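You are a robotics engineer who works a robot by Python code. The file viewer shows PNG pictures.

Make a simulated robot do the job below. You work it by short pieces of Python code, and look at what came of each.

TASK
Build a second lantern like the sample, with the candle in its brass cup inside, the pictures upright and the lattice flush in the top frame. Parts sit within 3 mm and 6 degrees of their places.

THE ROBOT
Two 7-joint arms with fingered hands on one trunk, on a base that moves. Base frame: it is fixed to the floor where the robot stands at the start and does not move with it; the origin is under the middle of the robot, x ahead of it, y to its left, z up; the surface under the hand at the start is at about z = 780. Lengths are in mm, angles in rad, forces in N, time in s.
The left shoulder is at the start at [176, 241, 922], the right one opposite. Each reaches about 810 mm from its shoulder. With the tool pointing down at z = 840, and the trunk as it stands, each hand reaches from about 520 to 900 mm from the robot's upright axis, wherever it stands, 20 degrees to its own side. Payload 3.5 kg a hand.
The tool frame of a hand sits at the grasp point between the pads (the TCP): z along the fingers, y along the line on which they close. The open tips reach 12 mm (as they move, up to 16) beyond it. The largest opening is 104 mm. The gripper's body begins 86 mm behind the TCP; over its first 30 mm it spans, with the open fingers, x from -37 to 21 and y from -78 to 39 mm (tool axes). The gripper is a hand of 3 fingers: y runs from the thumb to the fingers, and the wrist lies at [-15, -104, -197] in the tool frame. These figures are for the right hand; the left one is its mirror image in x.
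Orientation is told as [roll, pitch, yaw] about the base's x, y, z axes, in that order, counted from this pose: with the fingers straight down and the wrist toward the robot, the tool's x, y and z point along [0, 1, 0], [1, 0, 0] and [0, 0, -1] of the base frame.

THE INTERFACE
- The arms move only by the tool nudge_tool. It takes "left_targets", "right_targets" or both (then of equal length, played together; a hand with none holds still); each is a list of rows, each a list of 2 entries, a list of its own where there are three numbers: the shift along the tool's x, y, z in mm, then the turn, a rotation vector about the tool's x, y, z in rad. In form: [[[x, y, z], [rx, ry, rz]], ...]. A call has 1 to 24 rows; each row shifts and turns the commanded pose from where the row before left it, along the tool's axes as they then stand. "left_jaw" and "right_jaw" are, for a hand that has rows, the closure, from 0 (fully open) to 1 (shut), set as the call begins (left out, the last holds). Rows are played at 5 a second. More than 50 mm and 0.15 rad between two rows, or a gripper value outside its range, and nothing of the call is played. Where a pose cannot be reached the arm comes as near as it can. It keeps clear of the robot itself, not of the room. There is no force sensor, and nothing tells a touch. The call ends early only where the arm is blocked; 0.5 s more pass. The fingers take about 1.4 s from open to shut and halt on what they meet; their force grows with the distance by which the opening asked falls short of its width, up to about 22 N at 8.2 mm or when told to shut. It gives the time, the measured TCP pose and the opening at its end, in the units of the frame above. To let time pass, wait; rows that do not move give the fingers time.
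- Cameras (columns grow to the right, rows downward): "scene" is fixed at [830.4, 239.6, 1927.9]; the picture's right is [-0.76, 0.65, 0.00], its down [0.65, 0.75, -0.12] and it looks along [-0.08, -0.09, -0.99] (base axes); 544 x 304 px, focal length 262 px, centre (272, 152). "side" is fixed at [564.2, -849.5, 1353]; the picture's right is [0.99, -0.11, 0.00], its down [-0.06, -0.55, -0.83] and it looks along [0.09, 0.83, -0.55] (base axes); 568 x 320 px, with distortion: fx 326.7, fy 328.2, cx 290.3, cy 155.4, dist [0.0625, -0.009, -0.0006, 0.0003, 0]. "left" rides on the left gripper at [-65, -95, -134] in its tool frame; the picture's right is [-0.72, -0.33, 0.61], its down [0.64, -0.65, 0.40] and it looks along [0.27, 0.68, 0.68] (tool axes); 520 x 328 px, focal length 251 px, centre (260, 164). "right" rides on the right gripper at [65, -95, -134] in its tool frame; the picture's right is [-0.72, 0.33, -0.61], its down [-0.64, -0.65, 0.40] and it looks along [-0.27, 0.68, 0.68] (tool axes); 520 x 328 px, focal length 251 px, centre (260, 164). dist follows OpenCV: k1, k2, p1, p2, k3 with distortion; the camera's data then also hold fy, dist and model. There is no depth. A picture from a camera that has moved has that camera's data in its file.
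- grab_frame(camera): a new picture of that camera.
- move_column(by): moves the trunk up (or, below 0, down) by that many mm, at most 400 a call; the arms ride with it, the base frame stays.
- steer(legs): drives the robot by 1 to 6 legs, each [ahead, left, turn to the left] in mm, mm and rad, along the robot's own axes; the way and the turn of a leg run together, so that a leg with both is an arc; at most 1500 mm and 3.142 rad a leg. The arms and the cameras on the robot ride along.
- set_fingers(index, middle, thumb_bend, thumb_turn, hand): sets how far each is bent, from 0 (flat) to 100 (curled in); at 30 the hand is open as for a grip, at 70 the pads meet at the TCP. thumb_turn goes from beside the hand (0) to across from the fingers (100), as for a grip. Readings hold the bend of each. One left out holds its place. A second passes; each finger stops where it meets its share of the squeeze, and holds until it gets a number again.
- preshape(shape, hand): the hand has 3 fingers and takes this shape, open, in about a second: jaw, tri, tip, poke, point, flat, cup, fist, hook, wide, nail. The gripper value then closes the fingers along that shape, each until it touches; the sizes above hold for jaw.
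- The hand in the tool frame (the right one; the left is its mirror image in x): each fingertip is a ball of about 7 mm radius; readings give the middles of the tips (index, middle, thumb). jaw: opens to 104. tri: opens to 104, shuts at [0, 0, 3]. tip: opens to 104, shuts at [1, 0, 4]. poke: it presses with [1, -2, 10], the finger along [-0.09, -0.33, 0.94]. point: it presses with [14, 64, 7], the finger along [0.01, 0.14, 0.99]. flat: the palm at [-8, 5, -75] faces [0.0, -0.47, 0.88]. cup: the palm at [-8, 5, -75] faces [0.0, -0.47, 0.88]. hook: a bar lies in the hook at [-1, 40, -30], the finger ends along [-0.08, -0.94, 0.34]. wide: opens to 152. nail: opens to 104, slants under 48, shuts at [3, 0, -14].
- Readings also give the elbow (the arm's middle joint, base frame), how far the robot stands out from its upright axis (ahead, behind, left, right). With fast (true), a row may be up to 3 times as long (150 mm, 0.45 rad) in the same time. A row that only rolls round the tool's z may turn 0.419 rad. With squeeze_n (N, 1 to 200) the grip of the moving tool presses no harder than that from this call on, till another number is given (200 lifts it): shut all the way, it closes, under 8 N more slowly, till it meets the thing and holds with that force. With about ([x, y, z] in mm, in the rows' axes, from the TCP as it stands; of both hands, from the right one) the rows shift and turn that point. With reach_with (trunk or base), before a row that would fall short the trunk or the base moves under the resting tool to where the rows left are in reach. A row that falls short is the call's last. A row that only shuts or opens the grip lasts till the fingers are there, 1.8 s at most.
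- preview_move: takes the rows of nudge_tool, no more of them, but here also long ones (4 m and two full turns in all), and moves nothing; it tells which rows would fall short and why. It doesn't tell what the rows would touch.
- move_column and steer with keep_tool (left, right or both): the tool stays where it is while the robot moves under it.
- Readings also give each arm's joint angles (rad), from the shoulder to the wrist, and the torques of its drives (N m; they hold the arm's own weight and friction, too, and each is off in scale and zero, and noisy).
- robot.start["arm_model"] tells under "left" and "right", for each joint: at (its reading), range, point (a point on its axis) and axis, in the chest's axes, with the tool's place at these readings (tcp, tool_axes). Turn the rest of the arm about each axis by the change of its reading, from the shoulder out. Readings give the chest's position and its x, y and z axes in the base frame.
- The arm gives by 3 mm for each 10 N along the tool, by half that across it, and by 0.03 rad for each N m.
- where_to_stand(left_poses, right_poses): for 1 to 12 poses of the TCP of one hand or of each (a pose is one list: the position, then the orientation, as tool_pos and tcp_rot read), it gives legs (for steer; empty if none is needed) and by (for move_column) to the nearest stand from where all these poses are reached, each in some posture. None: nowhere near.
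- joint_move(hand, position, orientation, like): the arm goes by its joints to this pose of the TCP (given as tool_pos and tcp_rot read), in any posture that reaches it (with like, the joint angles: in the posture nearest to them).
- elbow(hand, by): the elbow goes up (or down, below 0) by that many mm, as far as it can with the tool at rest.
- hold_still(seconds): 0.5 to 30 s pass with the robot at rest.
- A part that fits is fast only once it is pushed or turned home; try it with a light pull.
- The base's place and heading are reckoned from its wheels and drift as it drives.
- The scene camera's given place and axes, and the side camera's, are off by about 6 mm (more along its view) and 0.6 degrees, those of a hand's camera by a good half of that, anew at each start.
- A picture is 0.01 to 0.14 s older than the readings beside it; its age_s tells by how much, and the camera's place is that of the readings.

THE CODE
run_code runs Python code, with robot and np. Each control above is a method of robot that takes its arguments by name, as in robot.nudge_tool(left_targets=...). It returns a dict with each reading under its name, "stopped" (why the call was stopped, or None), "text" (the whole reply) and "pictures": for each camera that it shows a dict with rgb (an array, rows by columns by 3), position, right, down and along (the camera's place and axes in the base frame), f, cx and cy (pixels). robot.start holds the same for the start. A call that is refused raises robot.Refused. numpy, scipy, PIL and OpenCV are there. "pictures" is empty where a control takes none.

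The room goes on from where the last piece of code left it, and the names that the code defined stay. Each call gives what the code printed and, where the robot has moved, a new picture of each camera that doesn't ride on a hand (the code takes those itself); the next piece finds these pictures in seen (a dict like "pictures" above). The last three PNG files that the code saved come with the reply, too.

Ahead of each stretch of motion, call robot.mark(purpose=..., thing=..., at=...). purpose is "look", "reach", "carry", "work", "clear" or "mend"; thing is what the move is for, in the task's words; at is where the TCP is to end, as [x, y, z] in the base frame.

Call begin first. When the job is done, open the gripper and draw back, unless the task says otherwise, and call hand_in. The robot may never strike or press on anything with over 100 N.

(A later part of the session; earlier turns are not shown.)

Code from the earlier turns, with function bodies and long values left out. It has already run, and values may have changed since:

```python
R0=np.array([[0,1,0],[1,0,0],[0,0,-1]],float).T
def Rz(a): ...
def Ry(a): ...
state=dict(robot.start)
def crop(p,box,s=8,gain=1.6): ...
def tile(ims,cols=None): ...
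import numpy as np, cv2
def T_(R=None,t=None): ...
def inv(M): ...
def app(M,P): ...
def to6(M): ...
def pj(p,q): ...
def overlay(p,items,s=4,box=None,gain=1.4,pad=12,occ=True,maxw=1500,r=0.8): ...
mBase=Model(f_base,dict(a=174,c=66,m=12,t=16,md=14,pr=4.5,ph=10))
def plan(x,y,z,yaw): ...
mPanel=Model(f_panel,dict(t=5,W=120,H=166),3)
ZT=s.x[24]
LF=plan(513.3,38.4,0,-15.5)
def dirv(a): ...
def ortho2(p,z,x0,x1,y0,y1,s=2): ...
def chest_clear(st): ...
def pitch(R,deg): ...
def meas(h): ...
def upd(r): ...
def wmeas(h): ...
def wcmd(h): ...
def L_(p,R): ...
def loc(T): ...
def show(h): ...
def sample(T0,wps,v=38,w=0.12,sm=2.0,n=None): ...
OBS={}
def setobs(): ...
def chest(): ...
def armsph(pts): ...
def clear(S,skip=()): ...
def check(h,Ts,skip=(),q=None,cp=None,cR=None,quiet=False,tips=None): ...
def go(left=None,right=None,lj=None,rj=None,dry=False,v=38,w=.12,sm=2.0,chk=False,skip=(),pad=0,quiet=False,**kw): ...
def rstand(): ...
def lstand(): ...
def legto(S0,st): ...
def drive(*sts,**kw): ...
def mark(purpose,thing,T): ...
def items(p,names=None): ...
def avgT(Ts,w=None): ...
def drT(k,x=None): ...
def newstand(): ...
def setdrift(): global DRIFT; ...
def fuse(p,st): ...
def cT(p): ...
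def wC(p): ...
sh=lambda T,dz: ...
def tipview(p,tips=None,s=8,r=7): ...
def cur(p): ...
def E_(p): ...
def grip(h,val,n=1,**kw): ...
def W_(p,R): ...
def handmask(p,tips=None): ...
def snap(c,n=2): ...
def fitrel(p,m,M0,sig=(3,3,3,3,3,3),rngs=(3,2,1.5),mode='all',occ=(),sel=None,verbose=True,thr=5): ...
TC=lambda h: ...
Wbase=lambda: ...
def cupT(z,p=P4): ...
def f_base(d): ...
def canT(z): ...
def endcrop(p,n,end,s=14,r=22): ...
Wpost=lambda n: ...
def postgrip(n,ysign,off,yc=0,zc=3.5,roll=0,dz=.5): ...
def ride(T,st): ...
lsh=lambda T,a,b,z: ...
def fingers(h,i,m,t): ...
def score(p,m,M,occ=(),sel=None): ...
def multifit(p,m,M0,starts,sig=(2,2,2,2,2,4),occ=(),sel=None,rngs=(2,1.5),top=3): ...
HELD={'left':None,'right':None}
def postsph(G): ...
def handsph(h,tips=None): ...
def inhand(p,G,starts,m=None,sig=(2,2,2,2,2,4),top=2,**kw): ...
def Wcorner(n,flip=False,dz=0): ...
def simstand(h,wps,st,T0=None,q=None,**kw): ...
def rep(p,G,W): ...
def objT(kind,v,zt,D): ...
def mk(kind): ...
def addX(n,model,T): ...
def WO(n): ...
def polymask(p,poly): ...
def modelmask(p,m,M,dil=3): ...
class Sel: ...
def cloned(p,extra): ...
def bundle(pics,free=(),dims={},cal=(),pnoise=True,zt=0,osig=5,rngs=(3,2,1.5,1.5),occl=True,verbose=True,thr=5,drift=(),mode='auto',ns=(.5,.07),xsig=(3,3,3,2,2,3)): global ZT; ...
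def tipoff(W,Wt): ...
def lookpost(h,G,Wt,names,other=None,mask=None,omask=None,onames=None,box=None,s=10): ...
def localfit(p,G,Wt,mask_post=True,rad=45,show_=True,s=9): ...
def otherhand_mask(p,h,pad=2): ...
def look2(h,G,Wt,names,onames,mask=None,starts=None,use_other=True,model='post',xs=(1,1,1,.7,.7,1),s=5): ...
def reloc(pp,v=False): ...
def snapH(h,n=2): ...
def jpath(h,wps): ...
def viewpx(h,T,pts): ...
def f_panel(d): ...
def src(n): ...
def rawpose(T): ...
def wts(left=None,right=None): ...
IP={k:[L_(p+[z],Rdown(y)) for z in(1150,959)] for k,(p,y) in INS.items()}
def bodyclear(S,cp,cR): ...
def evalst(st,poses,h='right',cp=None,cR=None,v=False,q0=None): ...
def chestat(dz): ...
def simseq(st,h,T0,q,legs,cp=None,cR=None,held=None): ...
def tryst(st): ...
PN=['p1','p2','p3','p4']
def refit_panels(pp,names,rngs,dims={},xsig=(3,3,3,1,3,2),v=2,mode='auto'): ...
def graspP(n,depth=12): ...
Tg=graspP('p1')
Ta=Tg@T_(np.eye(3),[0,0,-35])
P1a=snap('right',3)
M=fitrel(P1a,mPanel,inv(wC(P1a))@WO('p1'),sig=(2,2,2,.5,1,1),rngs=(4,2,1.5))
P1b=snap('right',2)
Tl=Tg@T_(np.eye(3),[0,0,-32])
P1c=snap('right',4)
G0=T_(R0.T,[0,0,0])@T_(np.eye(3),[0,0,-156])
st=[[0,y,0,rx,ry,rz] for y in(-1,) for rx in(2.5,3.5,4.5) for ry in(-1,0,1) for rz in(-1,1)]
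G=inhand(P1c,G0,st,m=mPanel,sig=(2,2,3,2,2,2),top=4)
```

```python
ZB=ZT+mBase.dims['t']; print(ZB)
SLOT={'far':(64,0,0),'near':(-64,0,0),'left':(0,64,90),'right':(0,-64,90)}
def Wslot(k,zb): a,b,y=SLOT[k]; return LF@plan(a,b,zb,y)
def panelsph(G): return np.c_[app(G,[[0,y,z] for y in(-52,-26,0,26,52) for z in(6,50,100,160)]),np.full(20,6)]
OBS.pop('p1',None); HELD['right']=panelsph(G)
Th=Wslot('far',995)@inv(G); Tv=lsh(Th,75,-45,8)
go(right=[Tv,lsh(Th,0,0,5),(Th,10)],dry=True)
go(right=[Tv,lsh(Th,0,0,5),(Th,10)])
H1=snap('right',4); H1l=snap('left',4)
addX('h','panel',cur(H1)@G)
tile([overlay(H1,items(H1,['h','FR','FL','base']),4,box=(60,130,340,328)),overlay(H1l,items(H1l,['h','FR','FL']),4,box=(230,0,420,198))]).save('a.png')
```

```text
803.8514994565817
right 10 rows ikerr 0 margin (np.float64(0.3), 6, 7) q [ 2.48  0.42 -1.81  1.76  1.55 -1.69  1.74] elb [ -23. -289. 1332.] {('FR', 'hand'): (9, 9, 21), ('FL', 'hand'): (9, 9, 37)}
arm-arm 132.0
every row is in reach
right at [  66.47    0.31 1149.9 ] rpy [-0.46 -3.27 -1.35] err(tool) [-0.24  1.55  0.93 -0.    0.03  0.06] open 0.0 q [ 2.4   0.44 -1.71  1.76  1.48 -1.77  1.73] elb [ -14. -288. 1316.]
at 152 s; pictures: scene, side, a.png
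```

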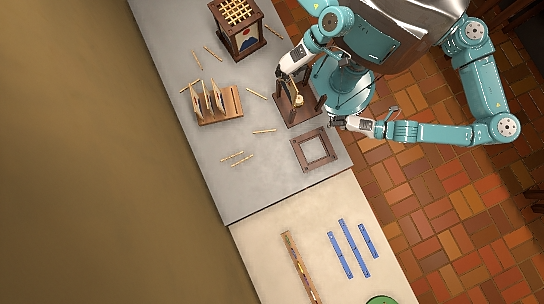

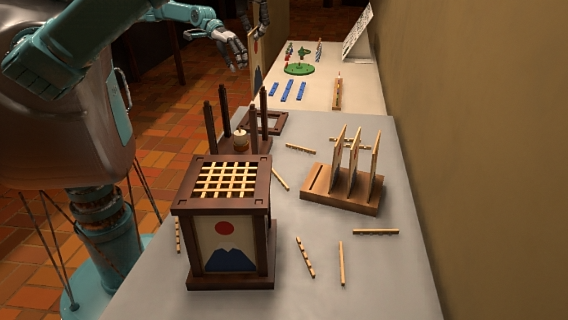

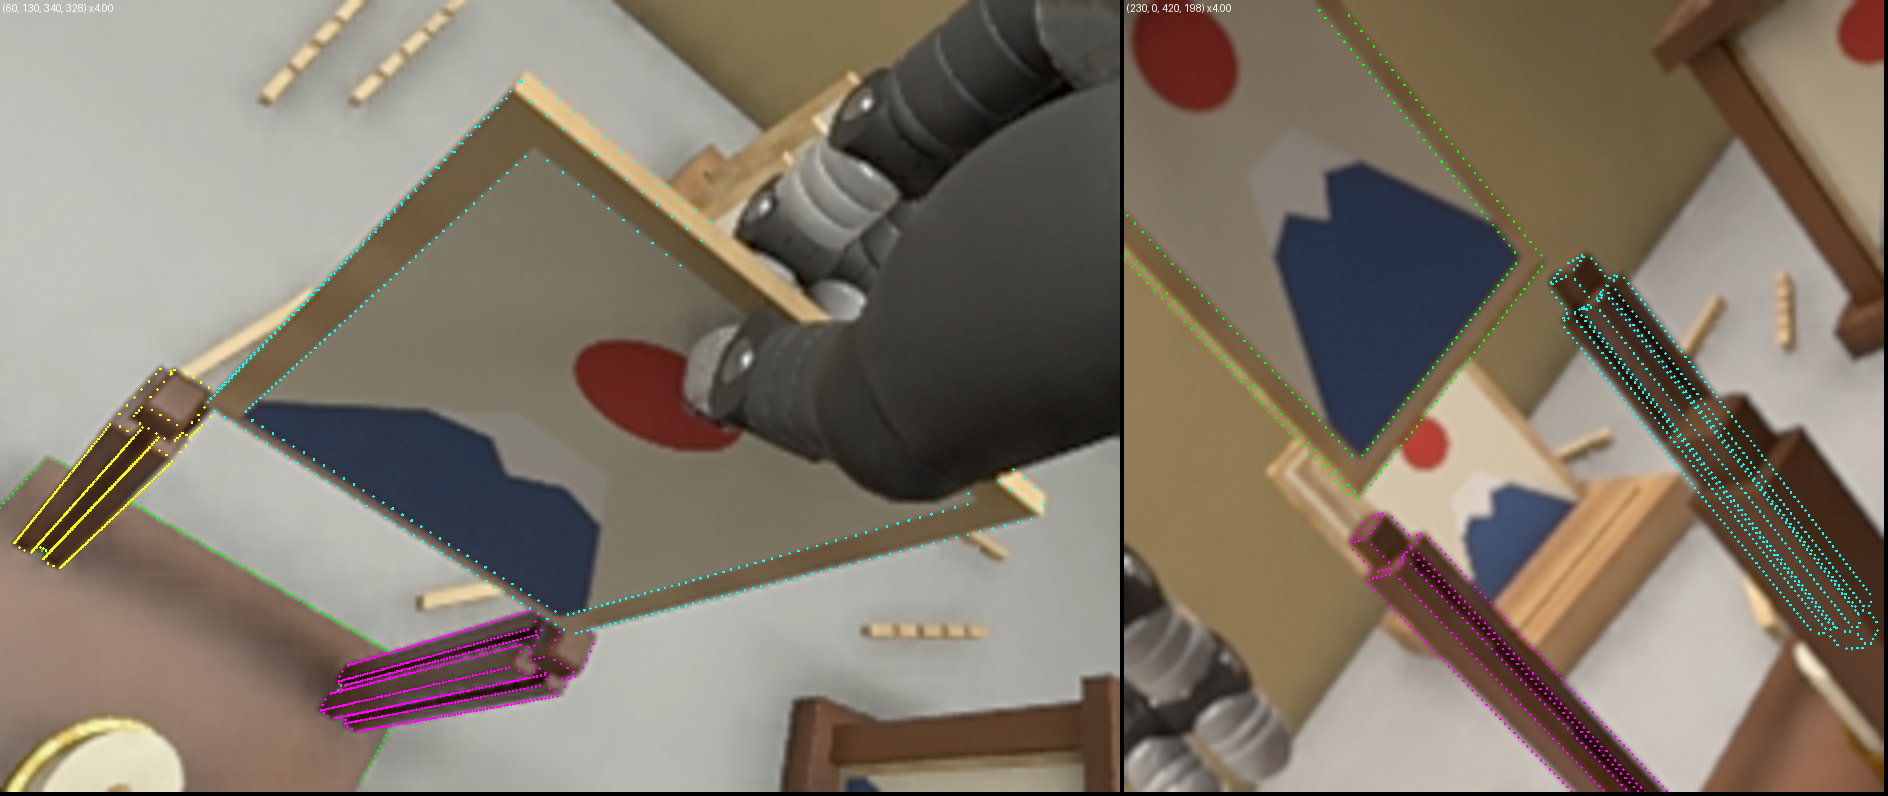

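```python
POSTS=['FR','FL','NR','NL']; PAIR={'far':('FR','FL'),'near':('NR','NL'),'left':('FL','NL'),'right':('FR','NR')}
PLACED=[]
def ptop(n,z=973.2):
    T=loc(WO(n)); return T[:3,3]+T[:3,2]*(z-T[2,3])/T[2,2]
def prep(k,W=None,v=True):
    """offsets of the panel from the post pair, in slot axes (x across, y along)"""
    W=WO('h') if W is None else W; S=inv(loc(Wslot(k,0))); P=S@loc(W); w=mPanel.dims['W']/2
    tops=sorted([app(S,ptop(n)) for n in PAIR[k]],key=lambda t:t[1]); out=[]
    for s,t in zip((-1,1),tops):
        c=app(P,[0,s*w,0]); zb=c[2]
        if zb<973.2: c=c+P[:3,2]*(973.2-zb)/P[2,2]
        out.append([c[0]-t[0],s*(t[1]-c[1])-5.76,zb])
        if v: print(' corner %+d: across %.2f  gap to tenon %.2f  z %.1f | post top'%(s,*out[-1]),t[:2])
    if v: print(' panel in slot',to6(P))
    return np.array(out),tops
def lookP(k,G,dims={},pp=None,show_=True,xs=(1,1,1,.7,.7,.7),freeposts=True,rngs=(2.5,1.5,1.5)):
    if pp is None:
        p=snap('right',4); q=snap('left',4); q['mask']|=otherhand_mask(q,'right'); p['mask']|=otherhand_mask(p,'left')
    else: p,q=pp
    addX('h','panel',cur(p)@G); nm=['h','base']+POSTS+PLACED; pics=[(p,nm),(q,nm+['frame'])]
    bundle(pics,free=['h'],xsig=xs,verbose=False,rngs=rngs); addX('h','panel',WO('h'))
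    bundle(pics,free=['h']+(list(PAIR[k]) if freeposts else []),dims=dims,xsig=(.5,.5,.5,.3,.3,.5),verbose=2,rngs=(1.5,1.5))
    G2=inv(cur(p))@WO('h'); print('slip',to6(G2@inv(G))); prep(k)
    if show_:
        ims=[]; S=Wslot(k,978)
        for pic in(p,q):
            for s in(1,-1):
                u,v_=pj(pic,app(inv(wC(pic))@S,[0,s*58,0])).astype(int); u=int(np.clip(u,24,496)); v_=int(np.clip(v_,22,306)); bx=(u-24,v_-22,u+24,v_+22)
                ims.append((crop(pic,bx,9,2),overlay(pic,items(pic,nm),9,box=bx,gain=2)))
        tile([i[0] for i in ims]+[i[1] for i in ims],4).save('a.png')
    return p,q,G2
H1l['mask']|=otherhand_mask(H1l,'right')
p,q,G1=lookP('far',G,dims={'panel':['W','H','b','t']},pp=(H1,H1l)); print(mPanel.dims)
```

```text
fit 523:0.11 132:0.10 624:0.24 453:0.14 0 0 424:0.13 313:0.11 264:0.26 461:0.20 384:0.13 259:0.11 520:0.18
h [ 0.11  0.09  0.31 -0.06 -0.09 -0.09]±[0.18 0.16 0.15]; FR [-0.18  0.16  0.23 -0.02  0.02  0.04]±[0.22 0.19 0.29]; FL [-0.36  0.04  0.28  0.    0.09 -0.46]±[0.18 0.11 0.23]; ('panel', 'W') [115.83]; ('panel', 'H') [167.97]; ('panel', 'b') [7.76]; ('panel', 't') [4.26]; ('n', 0) [0.33 0.14 0.14 0.01 0.03 0.01]; ('n', 1) [ 0.27  0.22  0.08 -0.03 -0.07 -0.02]
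slip [ 0.2  -0.01 -0.1   0.14 -0.02  0.01]
 corner -1: across 0.89  gap to tenon 0.50  z 994.8 | post top [  0.53 -64.63]
 corner +1: across 0.83  gap to tenon 0.27  z 994.8 | post top [ 0.8  63.48]
 panel in slot [  1.53  -0.46 994.82  -0.01   0.06  -0.1 ]
{'t': np.float64(4.263113793889407), 'W': np.float64(115.83108463141645), 'H': np.float64(167.97106791318382), 'b': np.float64(7.7644889975042215), 'e': 0.05}
at 152 s; pictures: a.png
```

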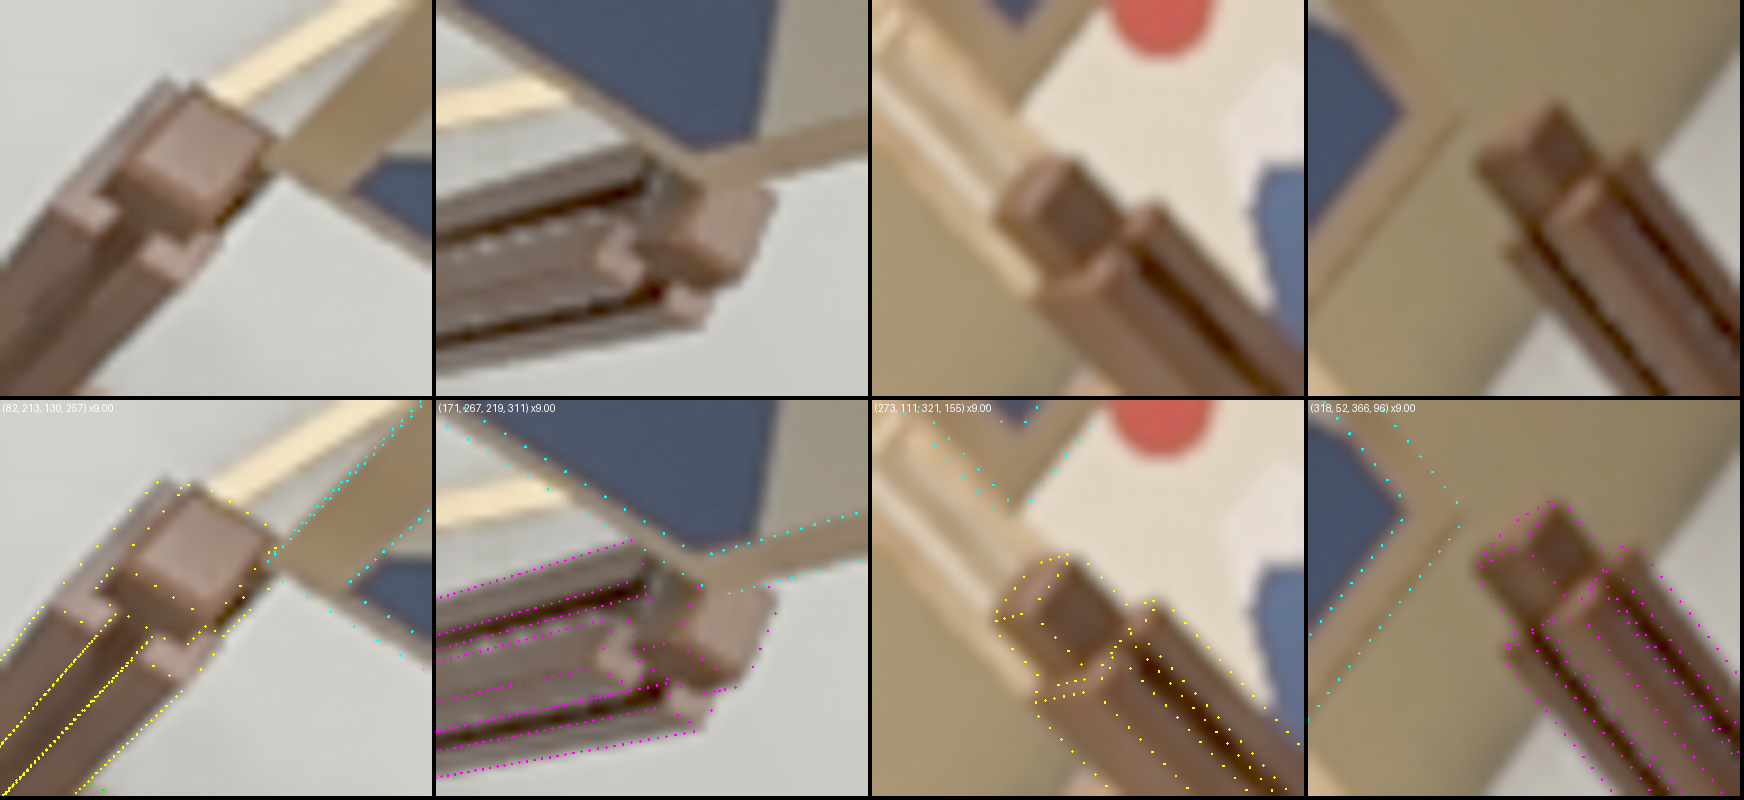

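```python
mPanel.dims['t']=4.1; mPanel.build()
def Wgoal(k,zb):
    S=inv(loc(Wslot(k,0))); t=sorted([app(S,ptop(n)) for n in PAIR[k]],key=lambda t:t[1]); c=(t[0]+t[1])/2; d=t[1]-t[0]
    return Wslot(k,0)@plan(c[0],c[1],zb,-np.degrees(np.arctan2(d[0],d[1])))
def cmdfor(p,G,W): return E_(p)@W@inv(G)
Ta=cmdfor(p,G1,Wgoal('far',990)); Tb=cmdfor(p,G1,Wgoal('far',976.5))
print(to6(inv(wcmd('right'))@Tb))
mark('work','picture panel',Wslot('far',ZB)@inv(G1))
go(right=[(Ta,4),(Tb,4)],sm=1)
p,q,G2=lookP('far',G1)
```

```text
[-0.01 -2.09 18.23 -0.06  0.01  0.02]
right at [  63.71    0.15 1132.2 ] rpy [-0.46 -3.27 -1.23] err(tool) [-0.3  -0.12  0.22  0.06  0.03 -0.07] open 0.0 q [ 2.39  0.45 -1.74  1.8   1.47 -1.74  1.77] elb [  -9. -288. 1308.]
fit 524:0.13 137:0.12 602:0.23 449:0.15 0 0 437:0.15 312:0.10 251:0.27 459:0.19 386:0.14 256:0.11 524:0.18
h [-0.13  0.26  0.22 -0.04 -0.   -0.05]±[0.13 0.13 0.13]; FR [-0.26  0.17  0.19  0.02 -0.05  0.24]±[0.22 0.19 0.31]; FL [-0.4  -0.26  0.29  0.18  0.02 -0.52]±[0.18 0.11 0.24]; ('n', 0) [-0.03  0.7   0.74 -0.02  0.03 -0.02]; ('n', 1) [ 0.37 -0.11  0.11  0.06 -0.03 -0.  ]
slip [-0.03  0.04  0.13  0.07 -0.03  0.08]
 corner -1: across -1.27  gap to tenon 0.70  z 976.4 | post top [  0.59 -64.81]
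 corner +1: across -1.41  gap to tenon 0.81  z 976.4 | post top [ 0.95 64.05]
 panel in slot [ -0.57  -0.44 976.4   -0.04   0.19  -0.11]
at 154 s; pictures: scene, side, a.png
```

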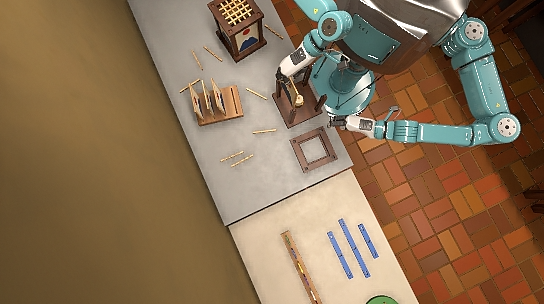

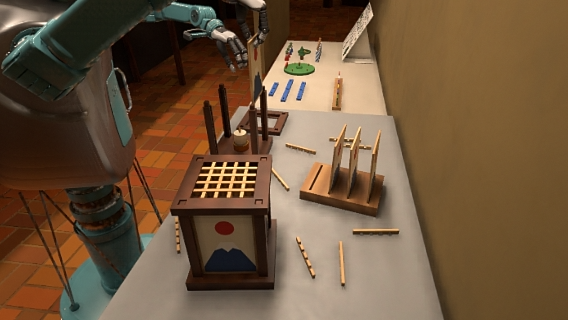

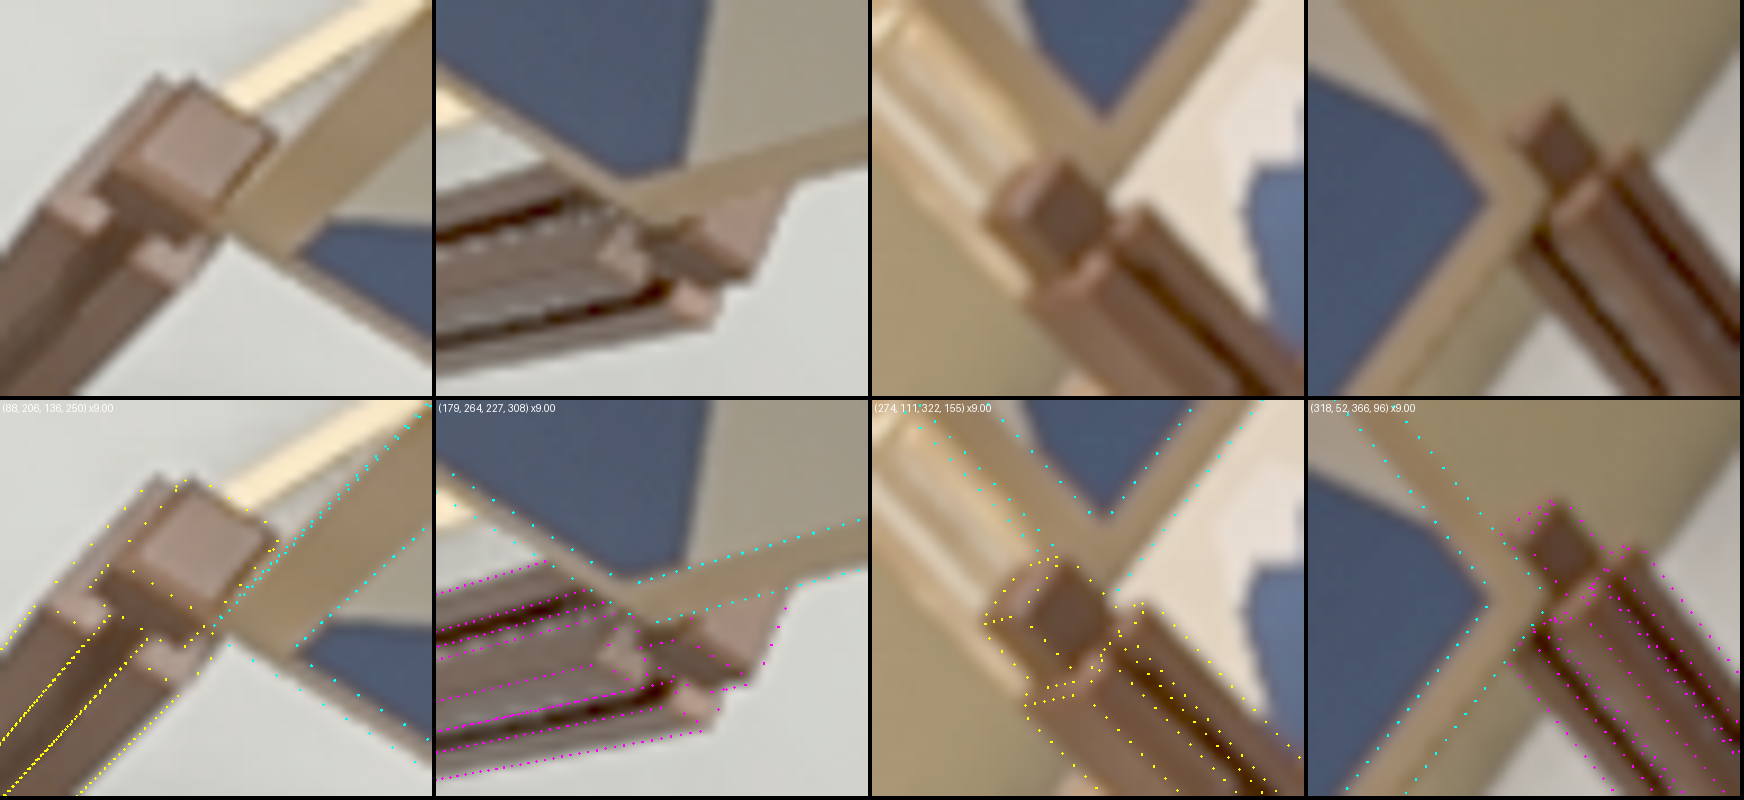

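```python
Tb=cmdfor(p,G2,Wgoal('far',975.0)); print(to6(inv(wcmd('right'))@Tb))
go(right=[(Tb,2)],sm=0.5)
p,q,G2=lookP('far',G2)
```

```text
[-0.02  0.74  1.45 -0.19  0.04  0.06]
right at [  65.26   -0.55 1130.4 ] rpy [-0.46 -3.27 -1.35] err(tool) [-0.94  0.6   0.66  0.25 -0.02 -0.02] open 0.0 q [ 2.39  0.45 -1.74  1.81  1.47 -1.74  1.77] elb [  -9. -288. 1309.]
fit 523:0.12 134:0.13 599:0.23 435:0.17 0 0 437:0.15 313:0.10 250:0.27 460:0.18 395:0.13 259:0.10 524:0.18
h [ 0.   -0.26 -0.18  0.04  0.   -0.04]±[0.13 0.13 0.13]; FR [-0.42  0.22  0.15 -0.02 -0.2   0.24]±[0.22 0.19 0.31]; FL [-0.29 -0.04  0.19  0.04  0.07 -0.57]±[0.18 0.11 0.24]; ('n', 0) [ 0.01 -0.1   0.1   0.01  0.02 -0.  ]; ('n', 1) [ 0.54 -0.21  0.12  0.02 -0.07 -0.  ]
slip [ 0.06 -0.13 -0.26  0.05 -0.01 -0.08]
 corner -1: across -0.64  gap to tenon 0.64  z 975.3 | post top [  0.48 -65.2 ]
 corner +1: across -0.78  gap to tenon 0.82  z 975.1 | post top [ 0.77 63.62]
 panel in slot [ -0.08  -0.88 975.22  -0.07   0.23  -0.07]
at 154 s; pictures: scene, side, a.png
```

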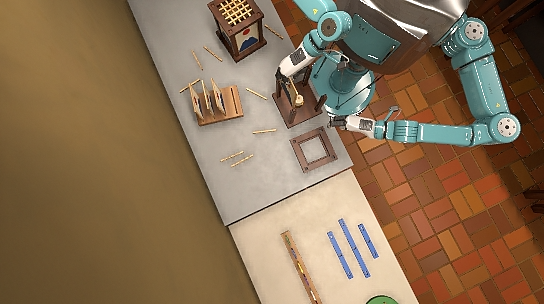

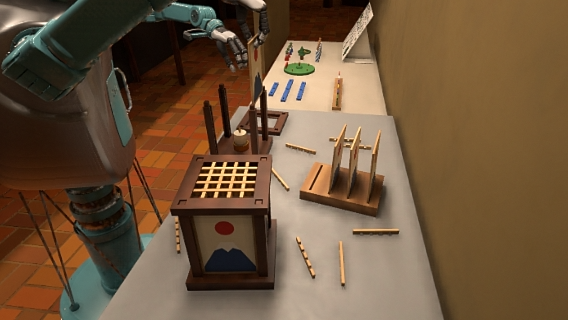

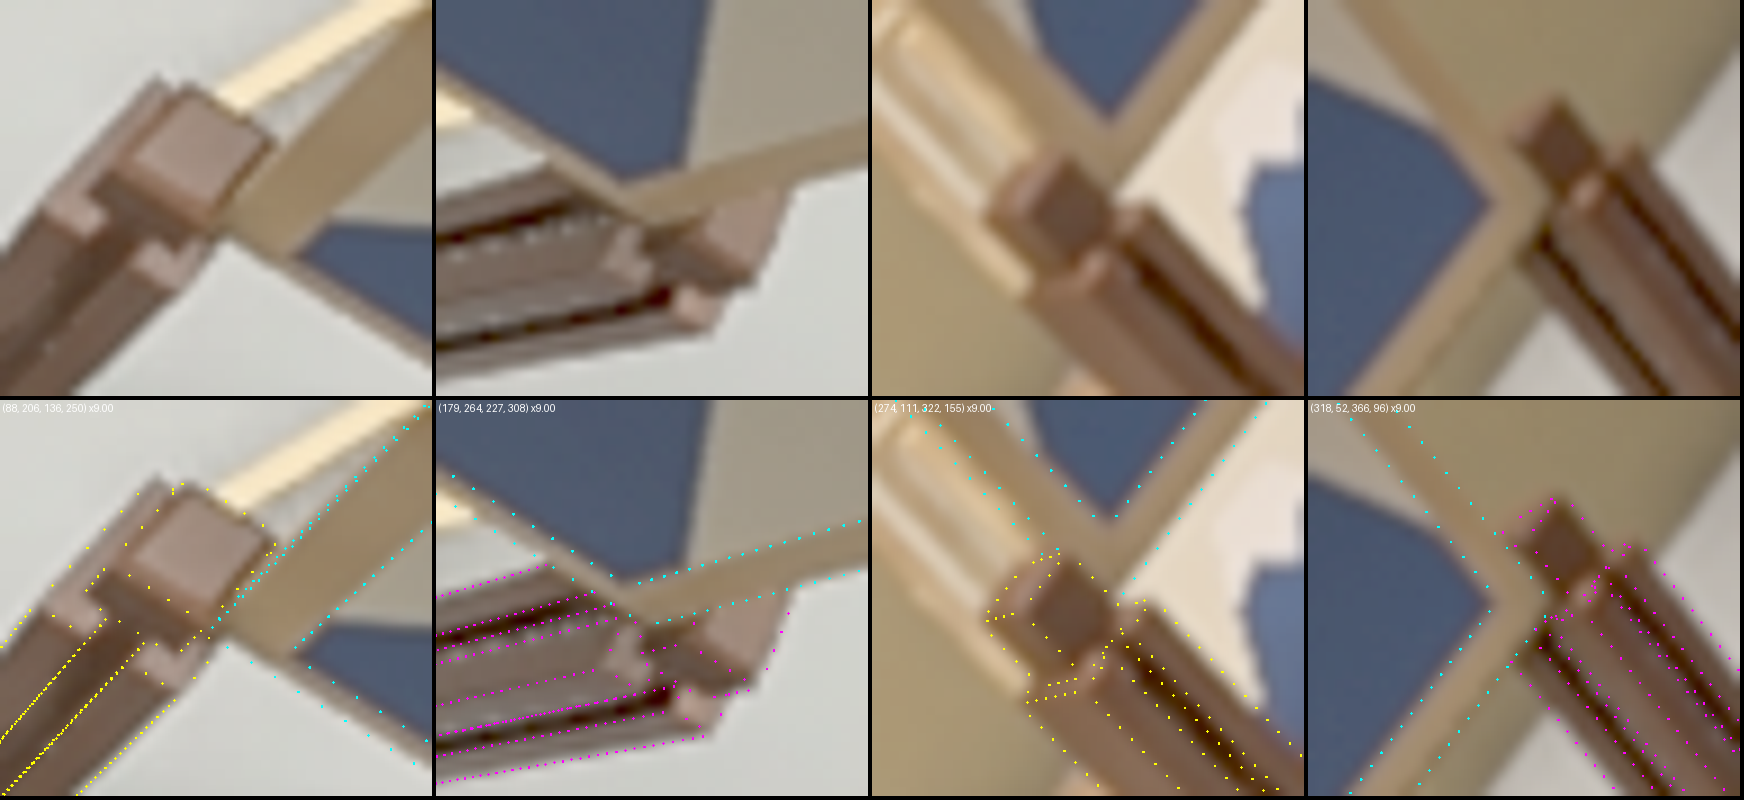

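```python
def nudgeS(k,dx,dy,dz,v=2,h='right',sm=0.5,rz=0,quiet=True):
    S=Wslot(k,0); T=wcmd(h).copy(); T[:3,3]+=S[:3,:3]@np.array([dx,dy,dz],float); T[:3,:3]=Rz(rz)@T[:3,:3]
    return go(**{h:[(T,v)]},sm=sm,quiet=quiet)
nudgeS('far',0.7,0.2,-0.8)
p,q,G2=lookP('far',G2)
```

```text
fit 521:0.12 135:0.12 611:0.23 432:0.15 0 0 434:0.14 314:0.11 245:0.27 458:0.19 388:0.13 259:0.09 522:0.16
h [-0.03  0.29  0.18 -0.05 -0.01  0.06]±[0.13 0.13 0.13]; FR [-0.2   0.19  0.05  0.01 -0.02  0.28]±[0.22 0.18 0.32]; FL [-0.41 -0.29  0.17  0.23  0.05 -0.56]±[0.18 0.11 0.23]; ('n', 0) [-0.16  0.08  0.27 -0.01 -0.02 -0.01]; ('n', 1) [ 0.56 -0.2   0.18  0.02 -0.06 -0.  ]
slip [-0.01  0.08  0.17 -0.04 -0.08  0.05]
 corner -1: across 0.04  gap to tenon 0.70  z 974.1 | post top [  0.55 -64.71]
 corner +1: across -0.05  gap to tenon 0.81  z 973.8 | post top [ 0.91 64.14]
 panel in slot [  0.73  -0.34 973.96  -0.14   0.23  -0.14]
at 155 s; pictures: scene, side, a.png
```

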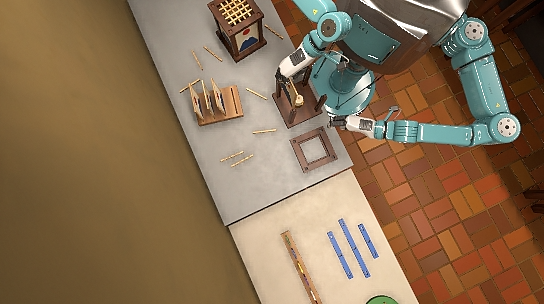

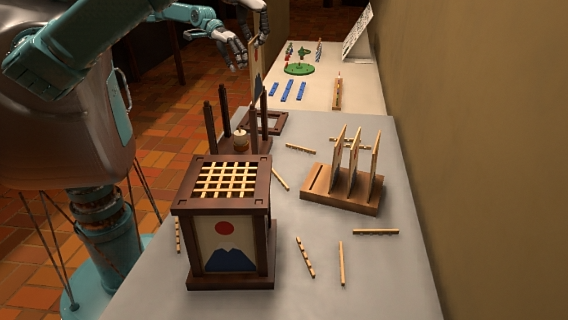

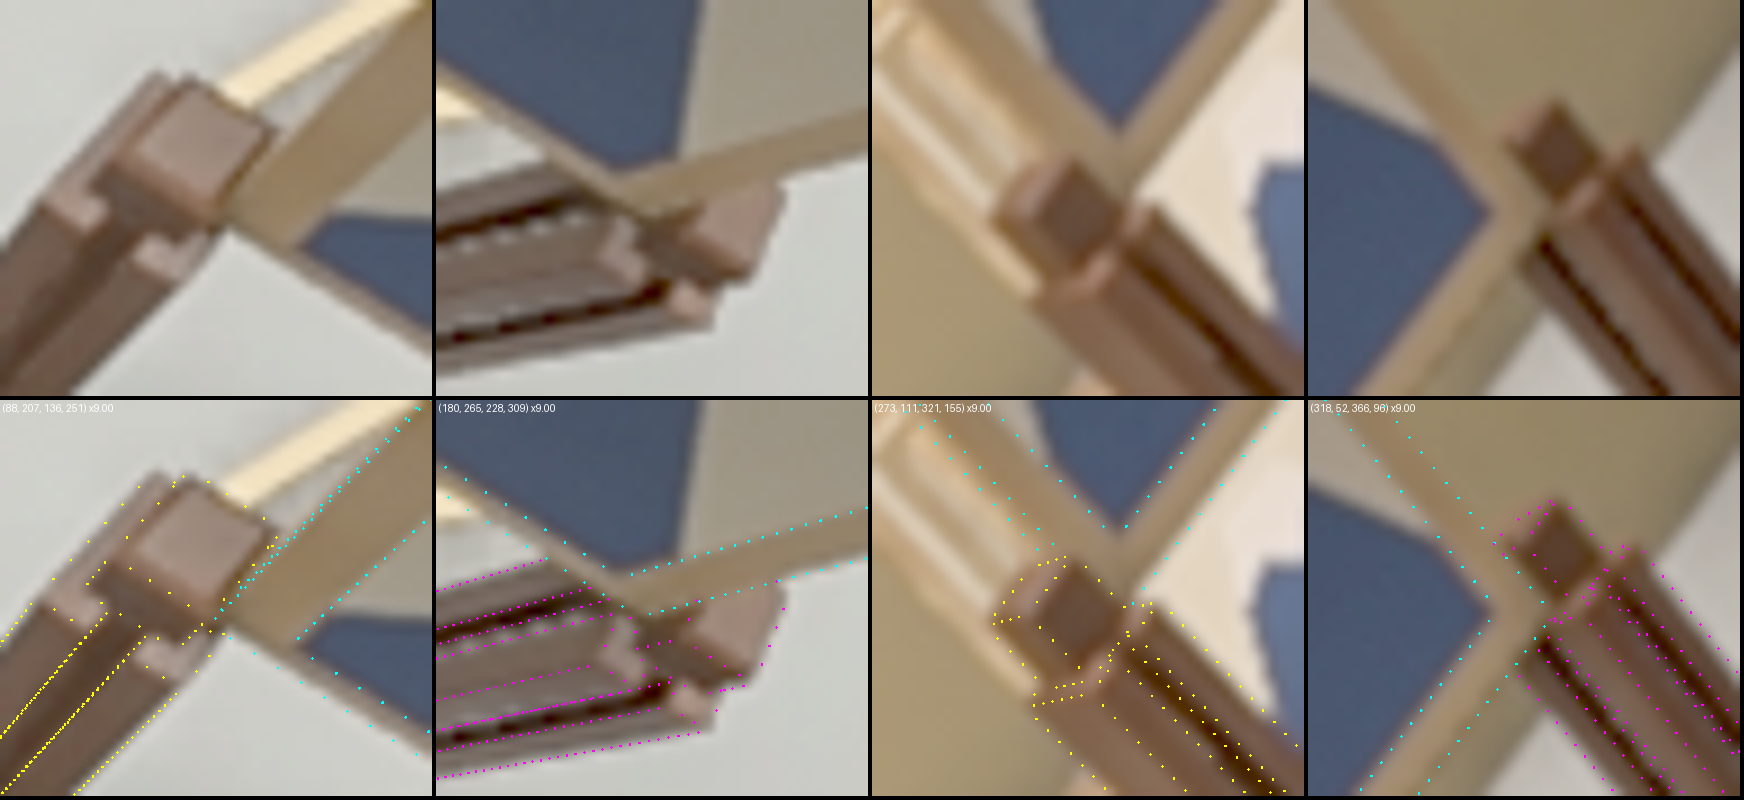

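```python
nudgeS('far',0,0,-4,v=1.3)
p,q,G2=lookP('far',G2)
```

```text
fit 522:0.12 134:0.12 606:0.23 444:0.17 0 0 433:0.13 313:0.10 241:0.31 459:0.20 395:0.14 256:0.10 521:0.18
h [-0.02  0.03  0.02 -0.   -0.   -0.02]±[0.13 0.13 0.13]; FR [-0.23  0.21  0.08  0.01 -0.04  0.27]±[0.22 0.19 0.32]; FL [-0.38 -0.35  0.24  0.22  0.03 -0.53]±[0.18 0.11 0.25]; ('n', 0) [-0.34 -0.06  0.74  0.04  0.   -0.01]; ('n', 1) [ 0.55 -0.24  0.16  0.03 -0.06 -0.  ]
slip [-0.03  0.07  0.14  0.04  0.02  0.03]
 corner -1: across -0.23  gap to tenon 0.81  z 970.4 | post top [  0.54 -64.77]
 corner +1: across -0.29  gap to tenon 0.82  z 970.1 | post top [ 0.91 64.21]
 panel in slot [  0.46  -0.3  970.26  -0.14   0.24  -0.15]
at 156 s; pictures: scene, side, a.png
```

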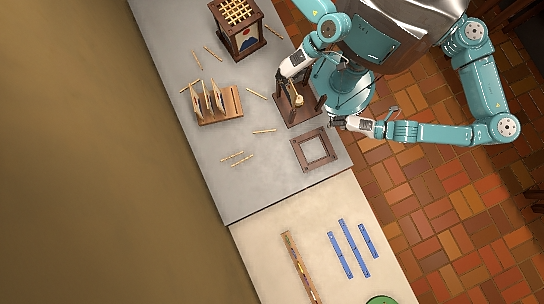

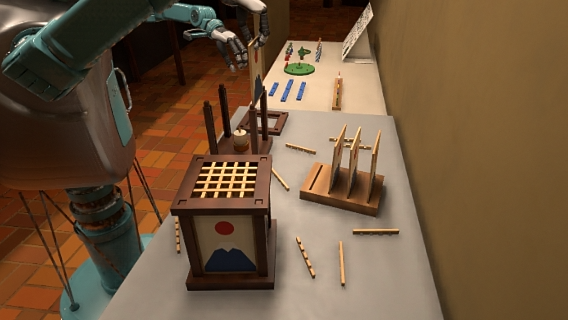

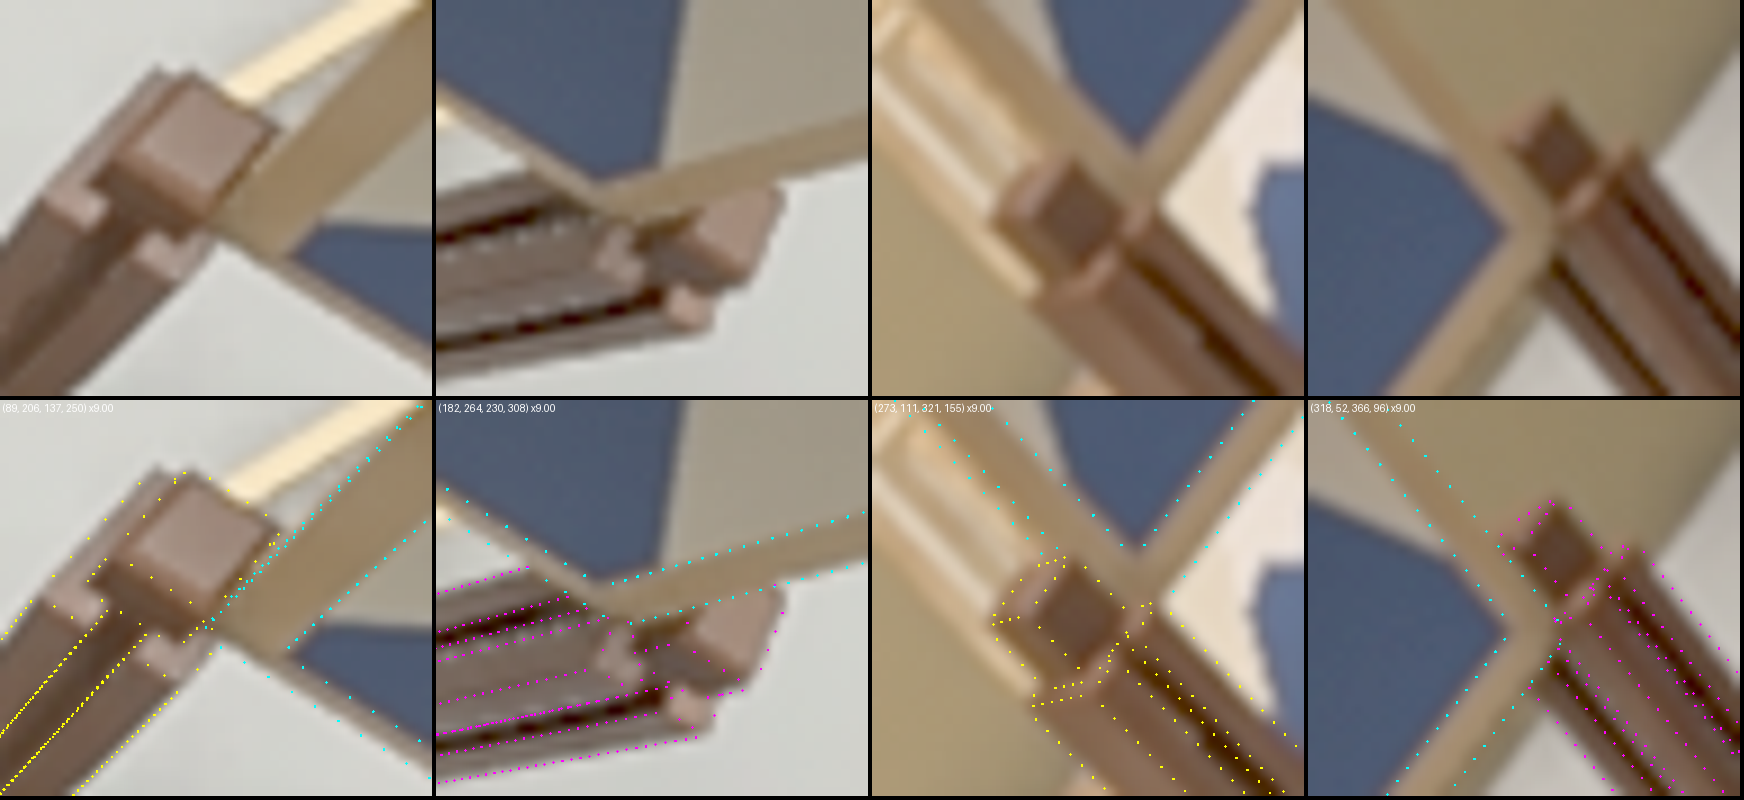

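```python
T0=wcmd('right'); S=Wslot('far',0)[:3,:3]
def tr(T,k,dx,dy,dz): T=T.copy(); T[:3,3]+=Wslot(k,0)[:3,:3]@np.array([dx,dy,dz],float); return T
dz=ZB-970.26
go(right=[(tr(T0,'far',0,0,-15),6),(tr(T0,'far',-.2,.2,dz+8),15),(tr(T0,'far',-.2,.2,dz),4)],sm=1.5)
p,q,G3=lookP('far',G2,show_=False)
nm=['h','base']+POSTS
tile([overlay(p,items(p,nm),3,box=(0,60,340,328)),overlay(q,items(q,nm),3,box=(240,20,520,288))]).save('a.png')
```

```text
right at [ 64.93   1.33 960.3 ] rpy [-0.46 -3.27 -1.35] err(tool) [ 0.52 -0.19 -0.51  0.25 -0.02 -0.02] open 0.0 q [ 2.1   0.44 -1.94  1.99  1.15 -1.58  2.08] elb [  28. -265. 1232.]
fit 350:0.09 73:0.15 451:0.20 449:0.13 0 0 286:0.22 263:0.12 165:0.21 460:0.15 342:0.13 256:0.11 522:0.17
h [ 0.2  -0.08 -0.19  0.08  0.09  0.15]±[0.16 0.14 0.19]; FR [0.01 0.   0.28 0.06 0.06 0.12]±[0.26 0.22 0.26]; FL [-0.   -0.15  0.83  0.08  0.1  -0.28]±[0.18 0.1  0.21]; ('n', 0) [ 0.22  0.06  0.76  0.02  0.05 -0.02]; ('n', 1) [ 0.28 -0.08  0.4   0.01 -0.07  0.  ]
slip [-0.08  0.12 -0.07  0.23  0.15  0.06]
 corner -1: across 0.62  gap to tenon 0.68  z 804.4 | post top [  0.81 -64.39]
 corner +1: across 1.46  gap to tenon 0.16  z 804.3 | post top [ 0.43 63.79]
 panel in slot [  0.56  -0.08 804.34  -0.01   0.37  -0.22]
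at 159 s; pictures: scene, side, a.png
```

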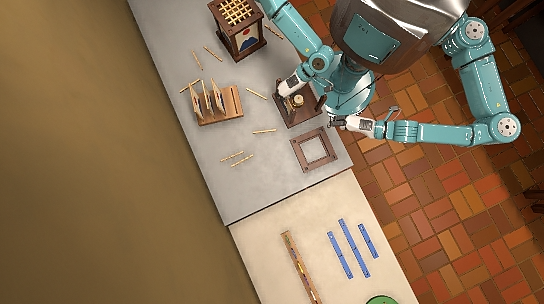

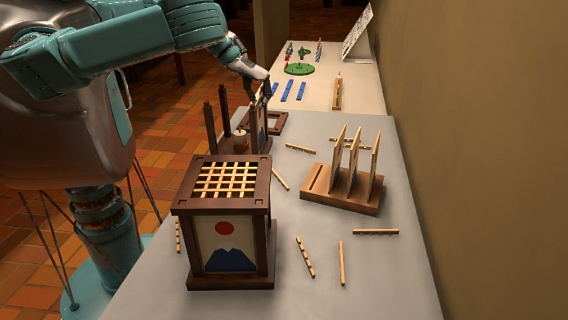

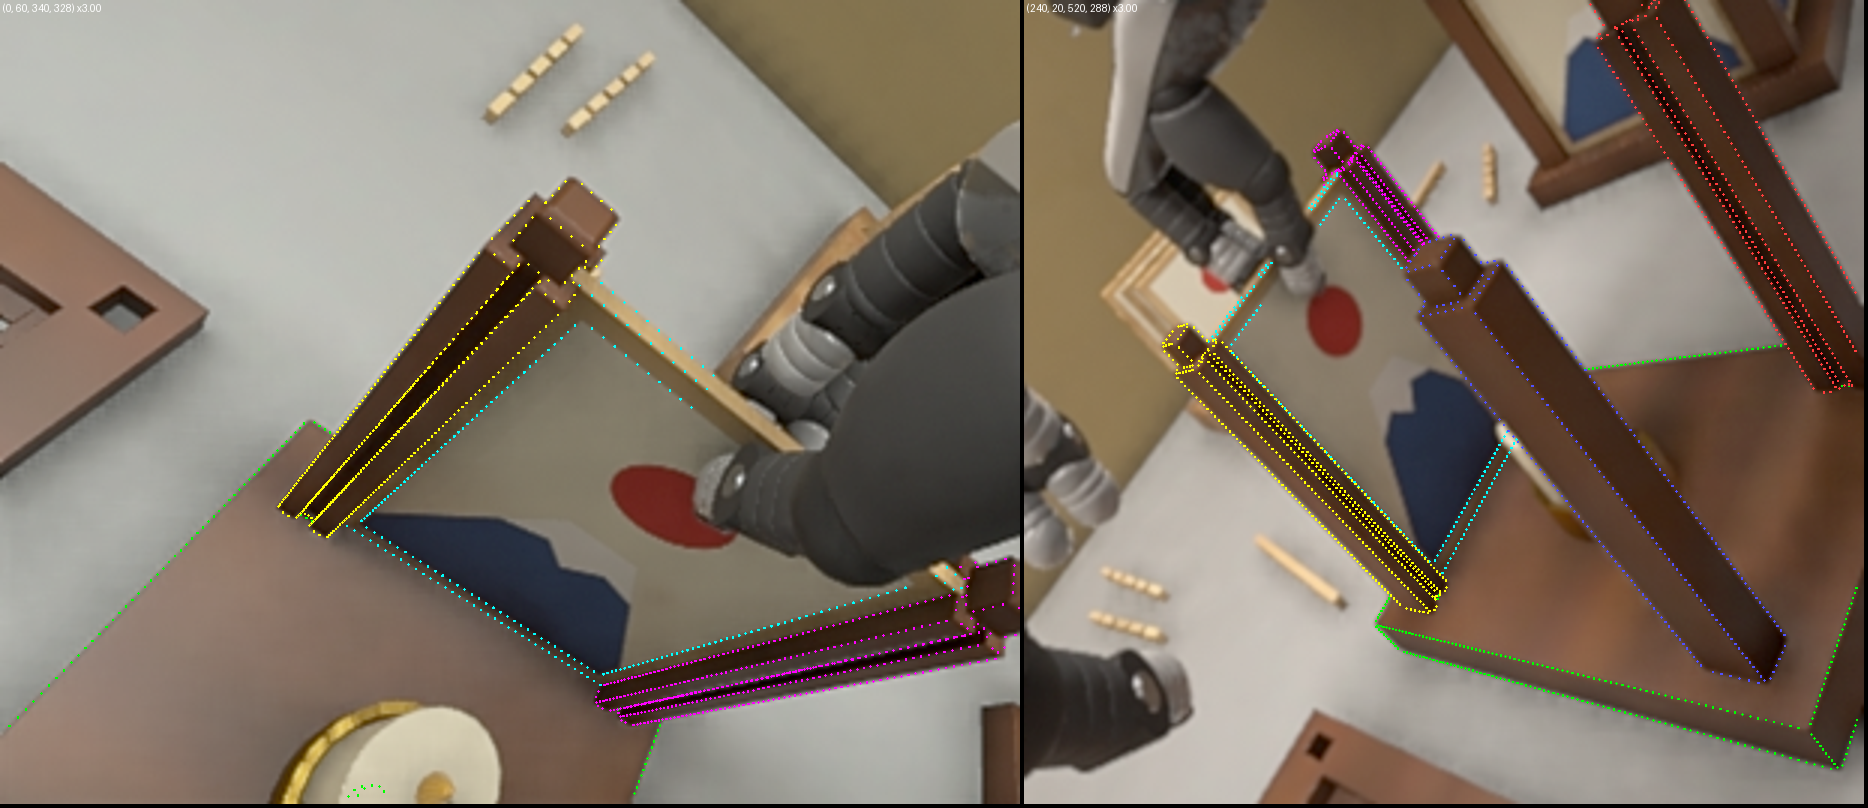

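```python
def placed(k):
    n='P'+k; addX(n,'panel',Wslot(k,ZB)); PLACED.append(n); OBS[n]=(WO(n)@T_(np.eye(3),[0,0,84]),[2,58,84]); HELD['right']=None
def lean(n,deg):
    T=loc(WO(n)); addX(n,'panel',LF@plan(T[0,3],T[1,3],787.4,-11.62)@T_(Ry(deg),[0,0,0]))
lean('p2',2.15); addX('p4','panel',LF@plan(396.9,-153.4,787.4,-11.62)@T_(Ry(-2.3),[0,0,0]))
addX('h','panel',cur(P1c)@G)
bundle([(P1c,['h','p2','p3','p4','rack'])],free=['p2','p3','p4'],xsig=(.5,.5,.5,.3,.5,.3),rngs=(3,2,1.5),verbose=2)
for n in PN[1:]: print(n,to6(loc(WO(n))),'top',app(loc(WO(n)),[0,0,168]))
overlay(P1c,items(P1c,['h','p2','p3','p4']),5,box=(150,90,320,220)).save('a.png')
```

```text
fit 481:0.09 89:0.53 140:0.29 176:0.23 142:0.10
p2 [ 0.   -0.06  0.    0.19 -0.   -0.01]±[0.5  0.27 0.5 ]; p3 [-0.43  0.29 -0.28 -0.25 -1.3  -0.01]±[0.48 0.31 0.49]; p4 [-0.46 -0.01 -0.37 -0.1  -1.3   0.06]±[0.48 0.29 0.48]; ('n', 0) [ 0.22 -0.11  0.18 -0.04 -0.08 -0.02]
p2 [ 298.84 -133.68  787.4     0.4     2.12  -11.63] top [ 304.89 -135.48  955.28]
p3 [ 347.56 -143.17  787.14   -0.7    -3.58  -11.64] top [ 337.36 -140.07  954.8 ]
p4 [ 396.47 -153.32  787.01   -0.47   -3.57  -11.56] top [ 386.21 -150.91  954.68]
at 159 s; pictures: a.png
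```

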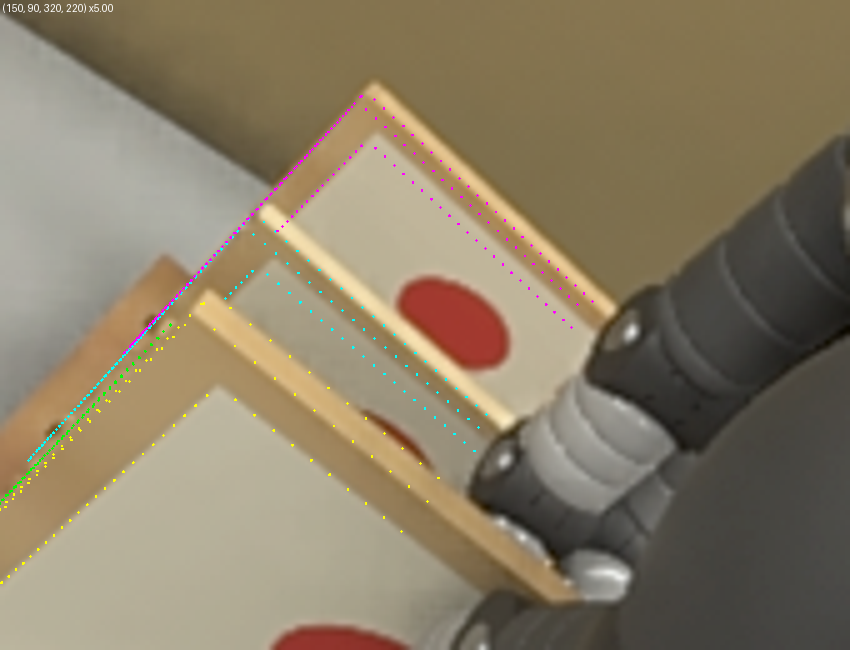

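```python
placed('far'); lean('p3',-2.3); lean('p4',-2.3)
addX('p3','panel',LF@plan(347.9,-143.5,787.4,-11.62)@T_(Ry(-2.3),[0,0,0])); addX('p4','panel',LF@plan(396.9,-153.6,787.4,-11.62)@T_(Ry(-2.3),[0,0,0]))
addX('p2','panel',LF@plan(298.6,-133.5,787.4,-11.62)@T_(Ry(2.15),[0,0,0]))
for n in PN[1:]: OBS[n]=(WO(n)@T_(np.eye(3),[0,0,84]),[2,58,84])
def graspP(n,depth=11.5,leanto=None):
    T=loc(WO(n)); B=LF@plan(T[0,3],T[1,3],T[2,3],-11.62); cur_=np.degrees(np.arcsin((inv(B)@WO(n))[0,2])); l=cur_-1 if cur_>0 else cur_
    return B@T_(Ry(l),[0,0,0])@T_(np.eye(3),[0,0,168-depth])@T_(Ry(-2.5)@R0,[0,0,0]), (B@T_(Ry(l),[0,0,0]))[:3,2]
T0=wcmd('right'); Tg,ax=graspP('p2'); Th=sh(Tg,55)
mark('clear','picture panel',sh(T0,60))
grip('right',0.85)
wps=[(sh(T0,30),20),lsh(T0,15,-5,65),Th]
go(right=wps,dry=True)
mark('reach','picture panel',Tg)
go(right=wps)
R2=snap('right',3); q=snap('left',3); q['mask']|=otherhand_mask(q,'right')
tile([overlay(R2,items(R2,PN[1:]+['rack']),3.5,box=(80,80,340,328)),overlay(q,items(q,['Pfar']+POSTS),3,box=(240,20,520,288))]).save('a.png')
```

```text
right at [ 65.62   0.38 958.7 ] rpy [-0.46 -3.27 -1.35] err(tool) [-0.4   0.42  1.14  0.25 -0.02 -0.02] open 13.5 q [ 2.09  0.44 -1.94  1.99  1.15 -1.58  2.09] elb [  28. -265. 1232.]
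tips [  6.   14.9   3.7 -10.9  14.8   4.6   0.4 -16.2   2.7] bend [63.0, 64.0, 64.0, 100.0]
right 12 rows ikerr 0 margin (np.float64(0.42), 6, 0) q [ 2.07  0.73 -1.95  1.34  1.18 -1.3   1.38] elb [  31. -355. 1212.] {('Pfar', 'hand'): (5, 1, 20)}
arm-arm 73.0
every row is in reach
right at [ 302.5  -133.65  998.3 ] rpy [  0.34  -1.26 -11.72] err(tool) [0.64 0.69 0.58 0.09 0.34 0.1 ] open 13.8 q [ 2.09  0.73 -1.98  1.34  1.2  -1.28  1.38] elb [  30. -351. 1215.]
at 163 s; pictures: scene, side, a.png
```

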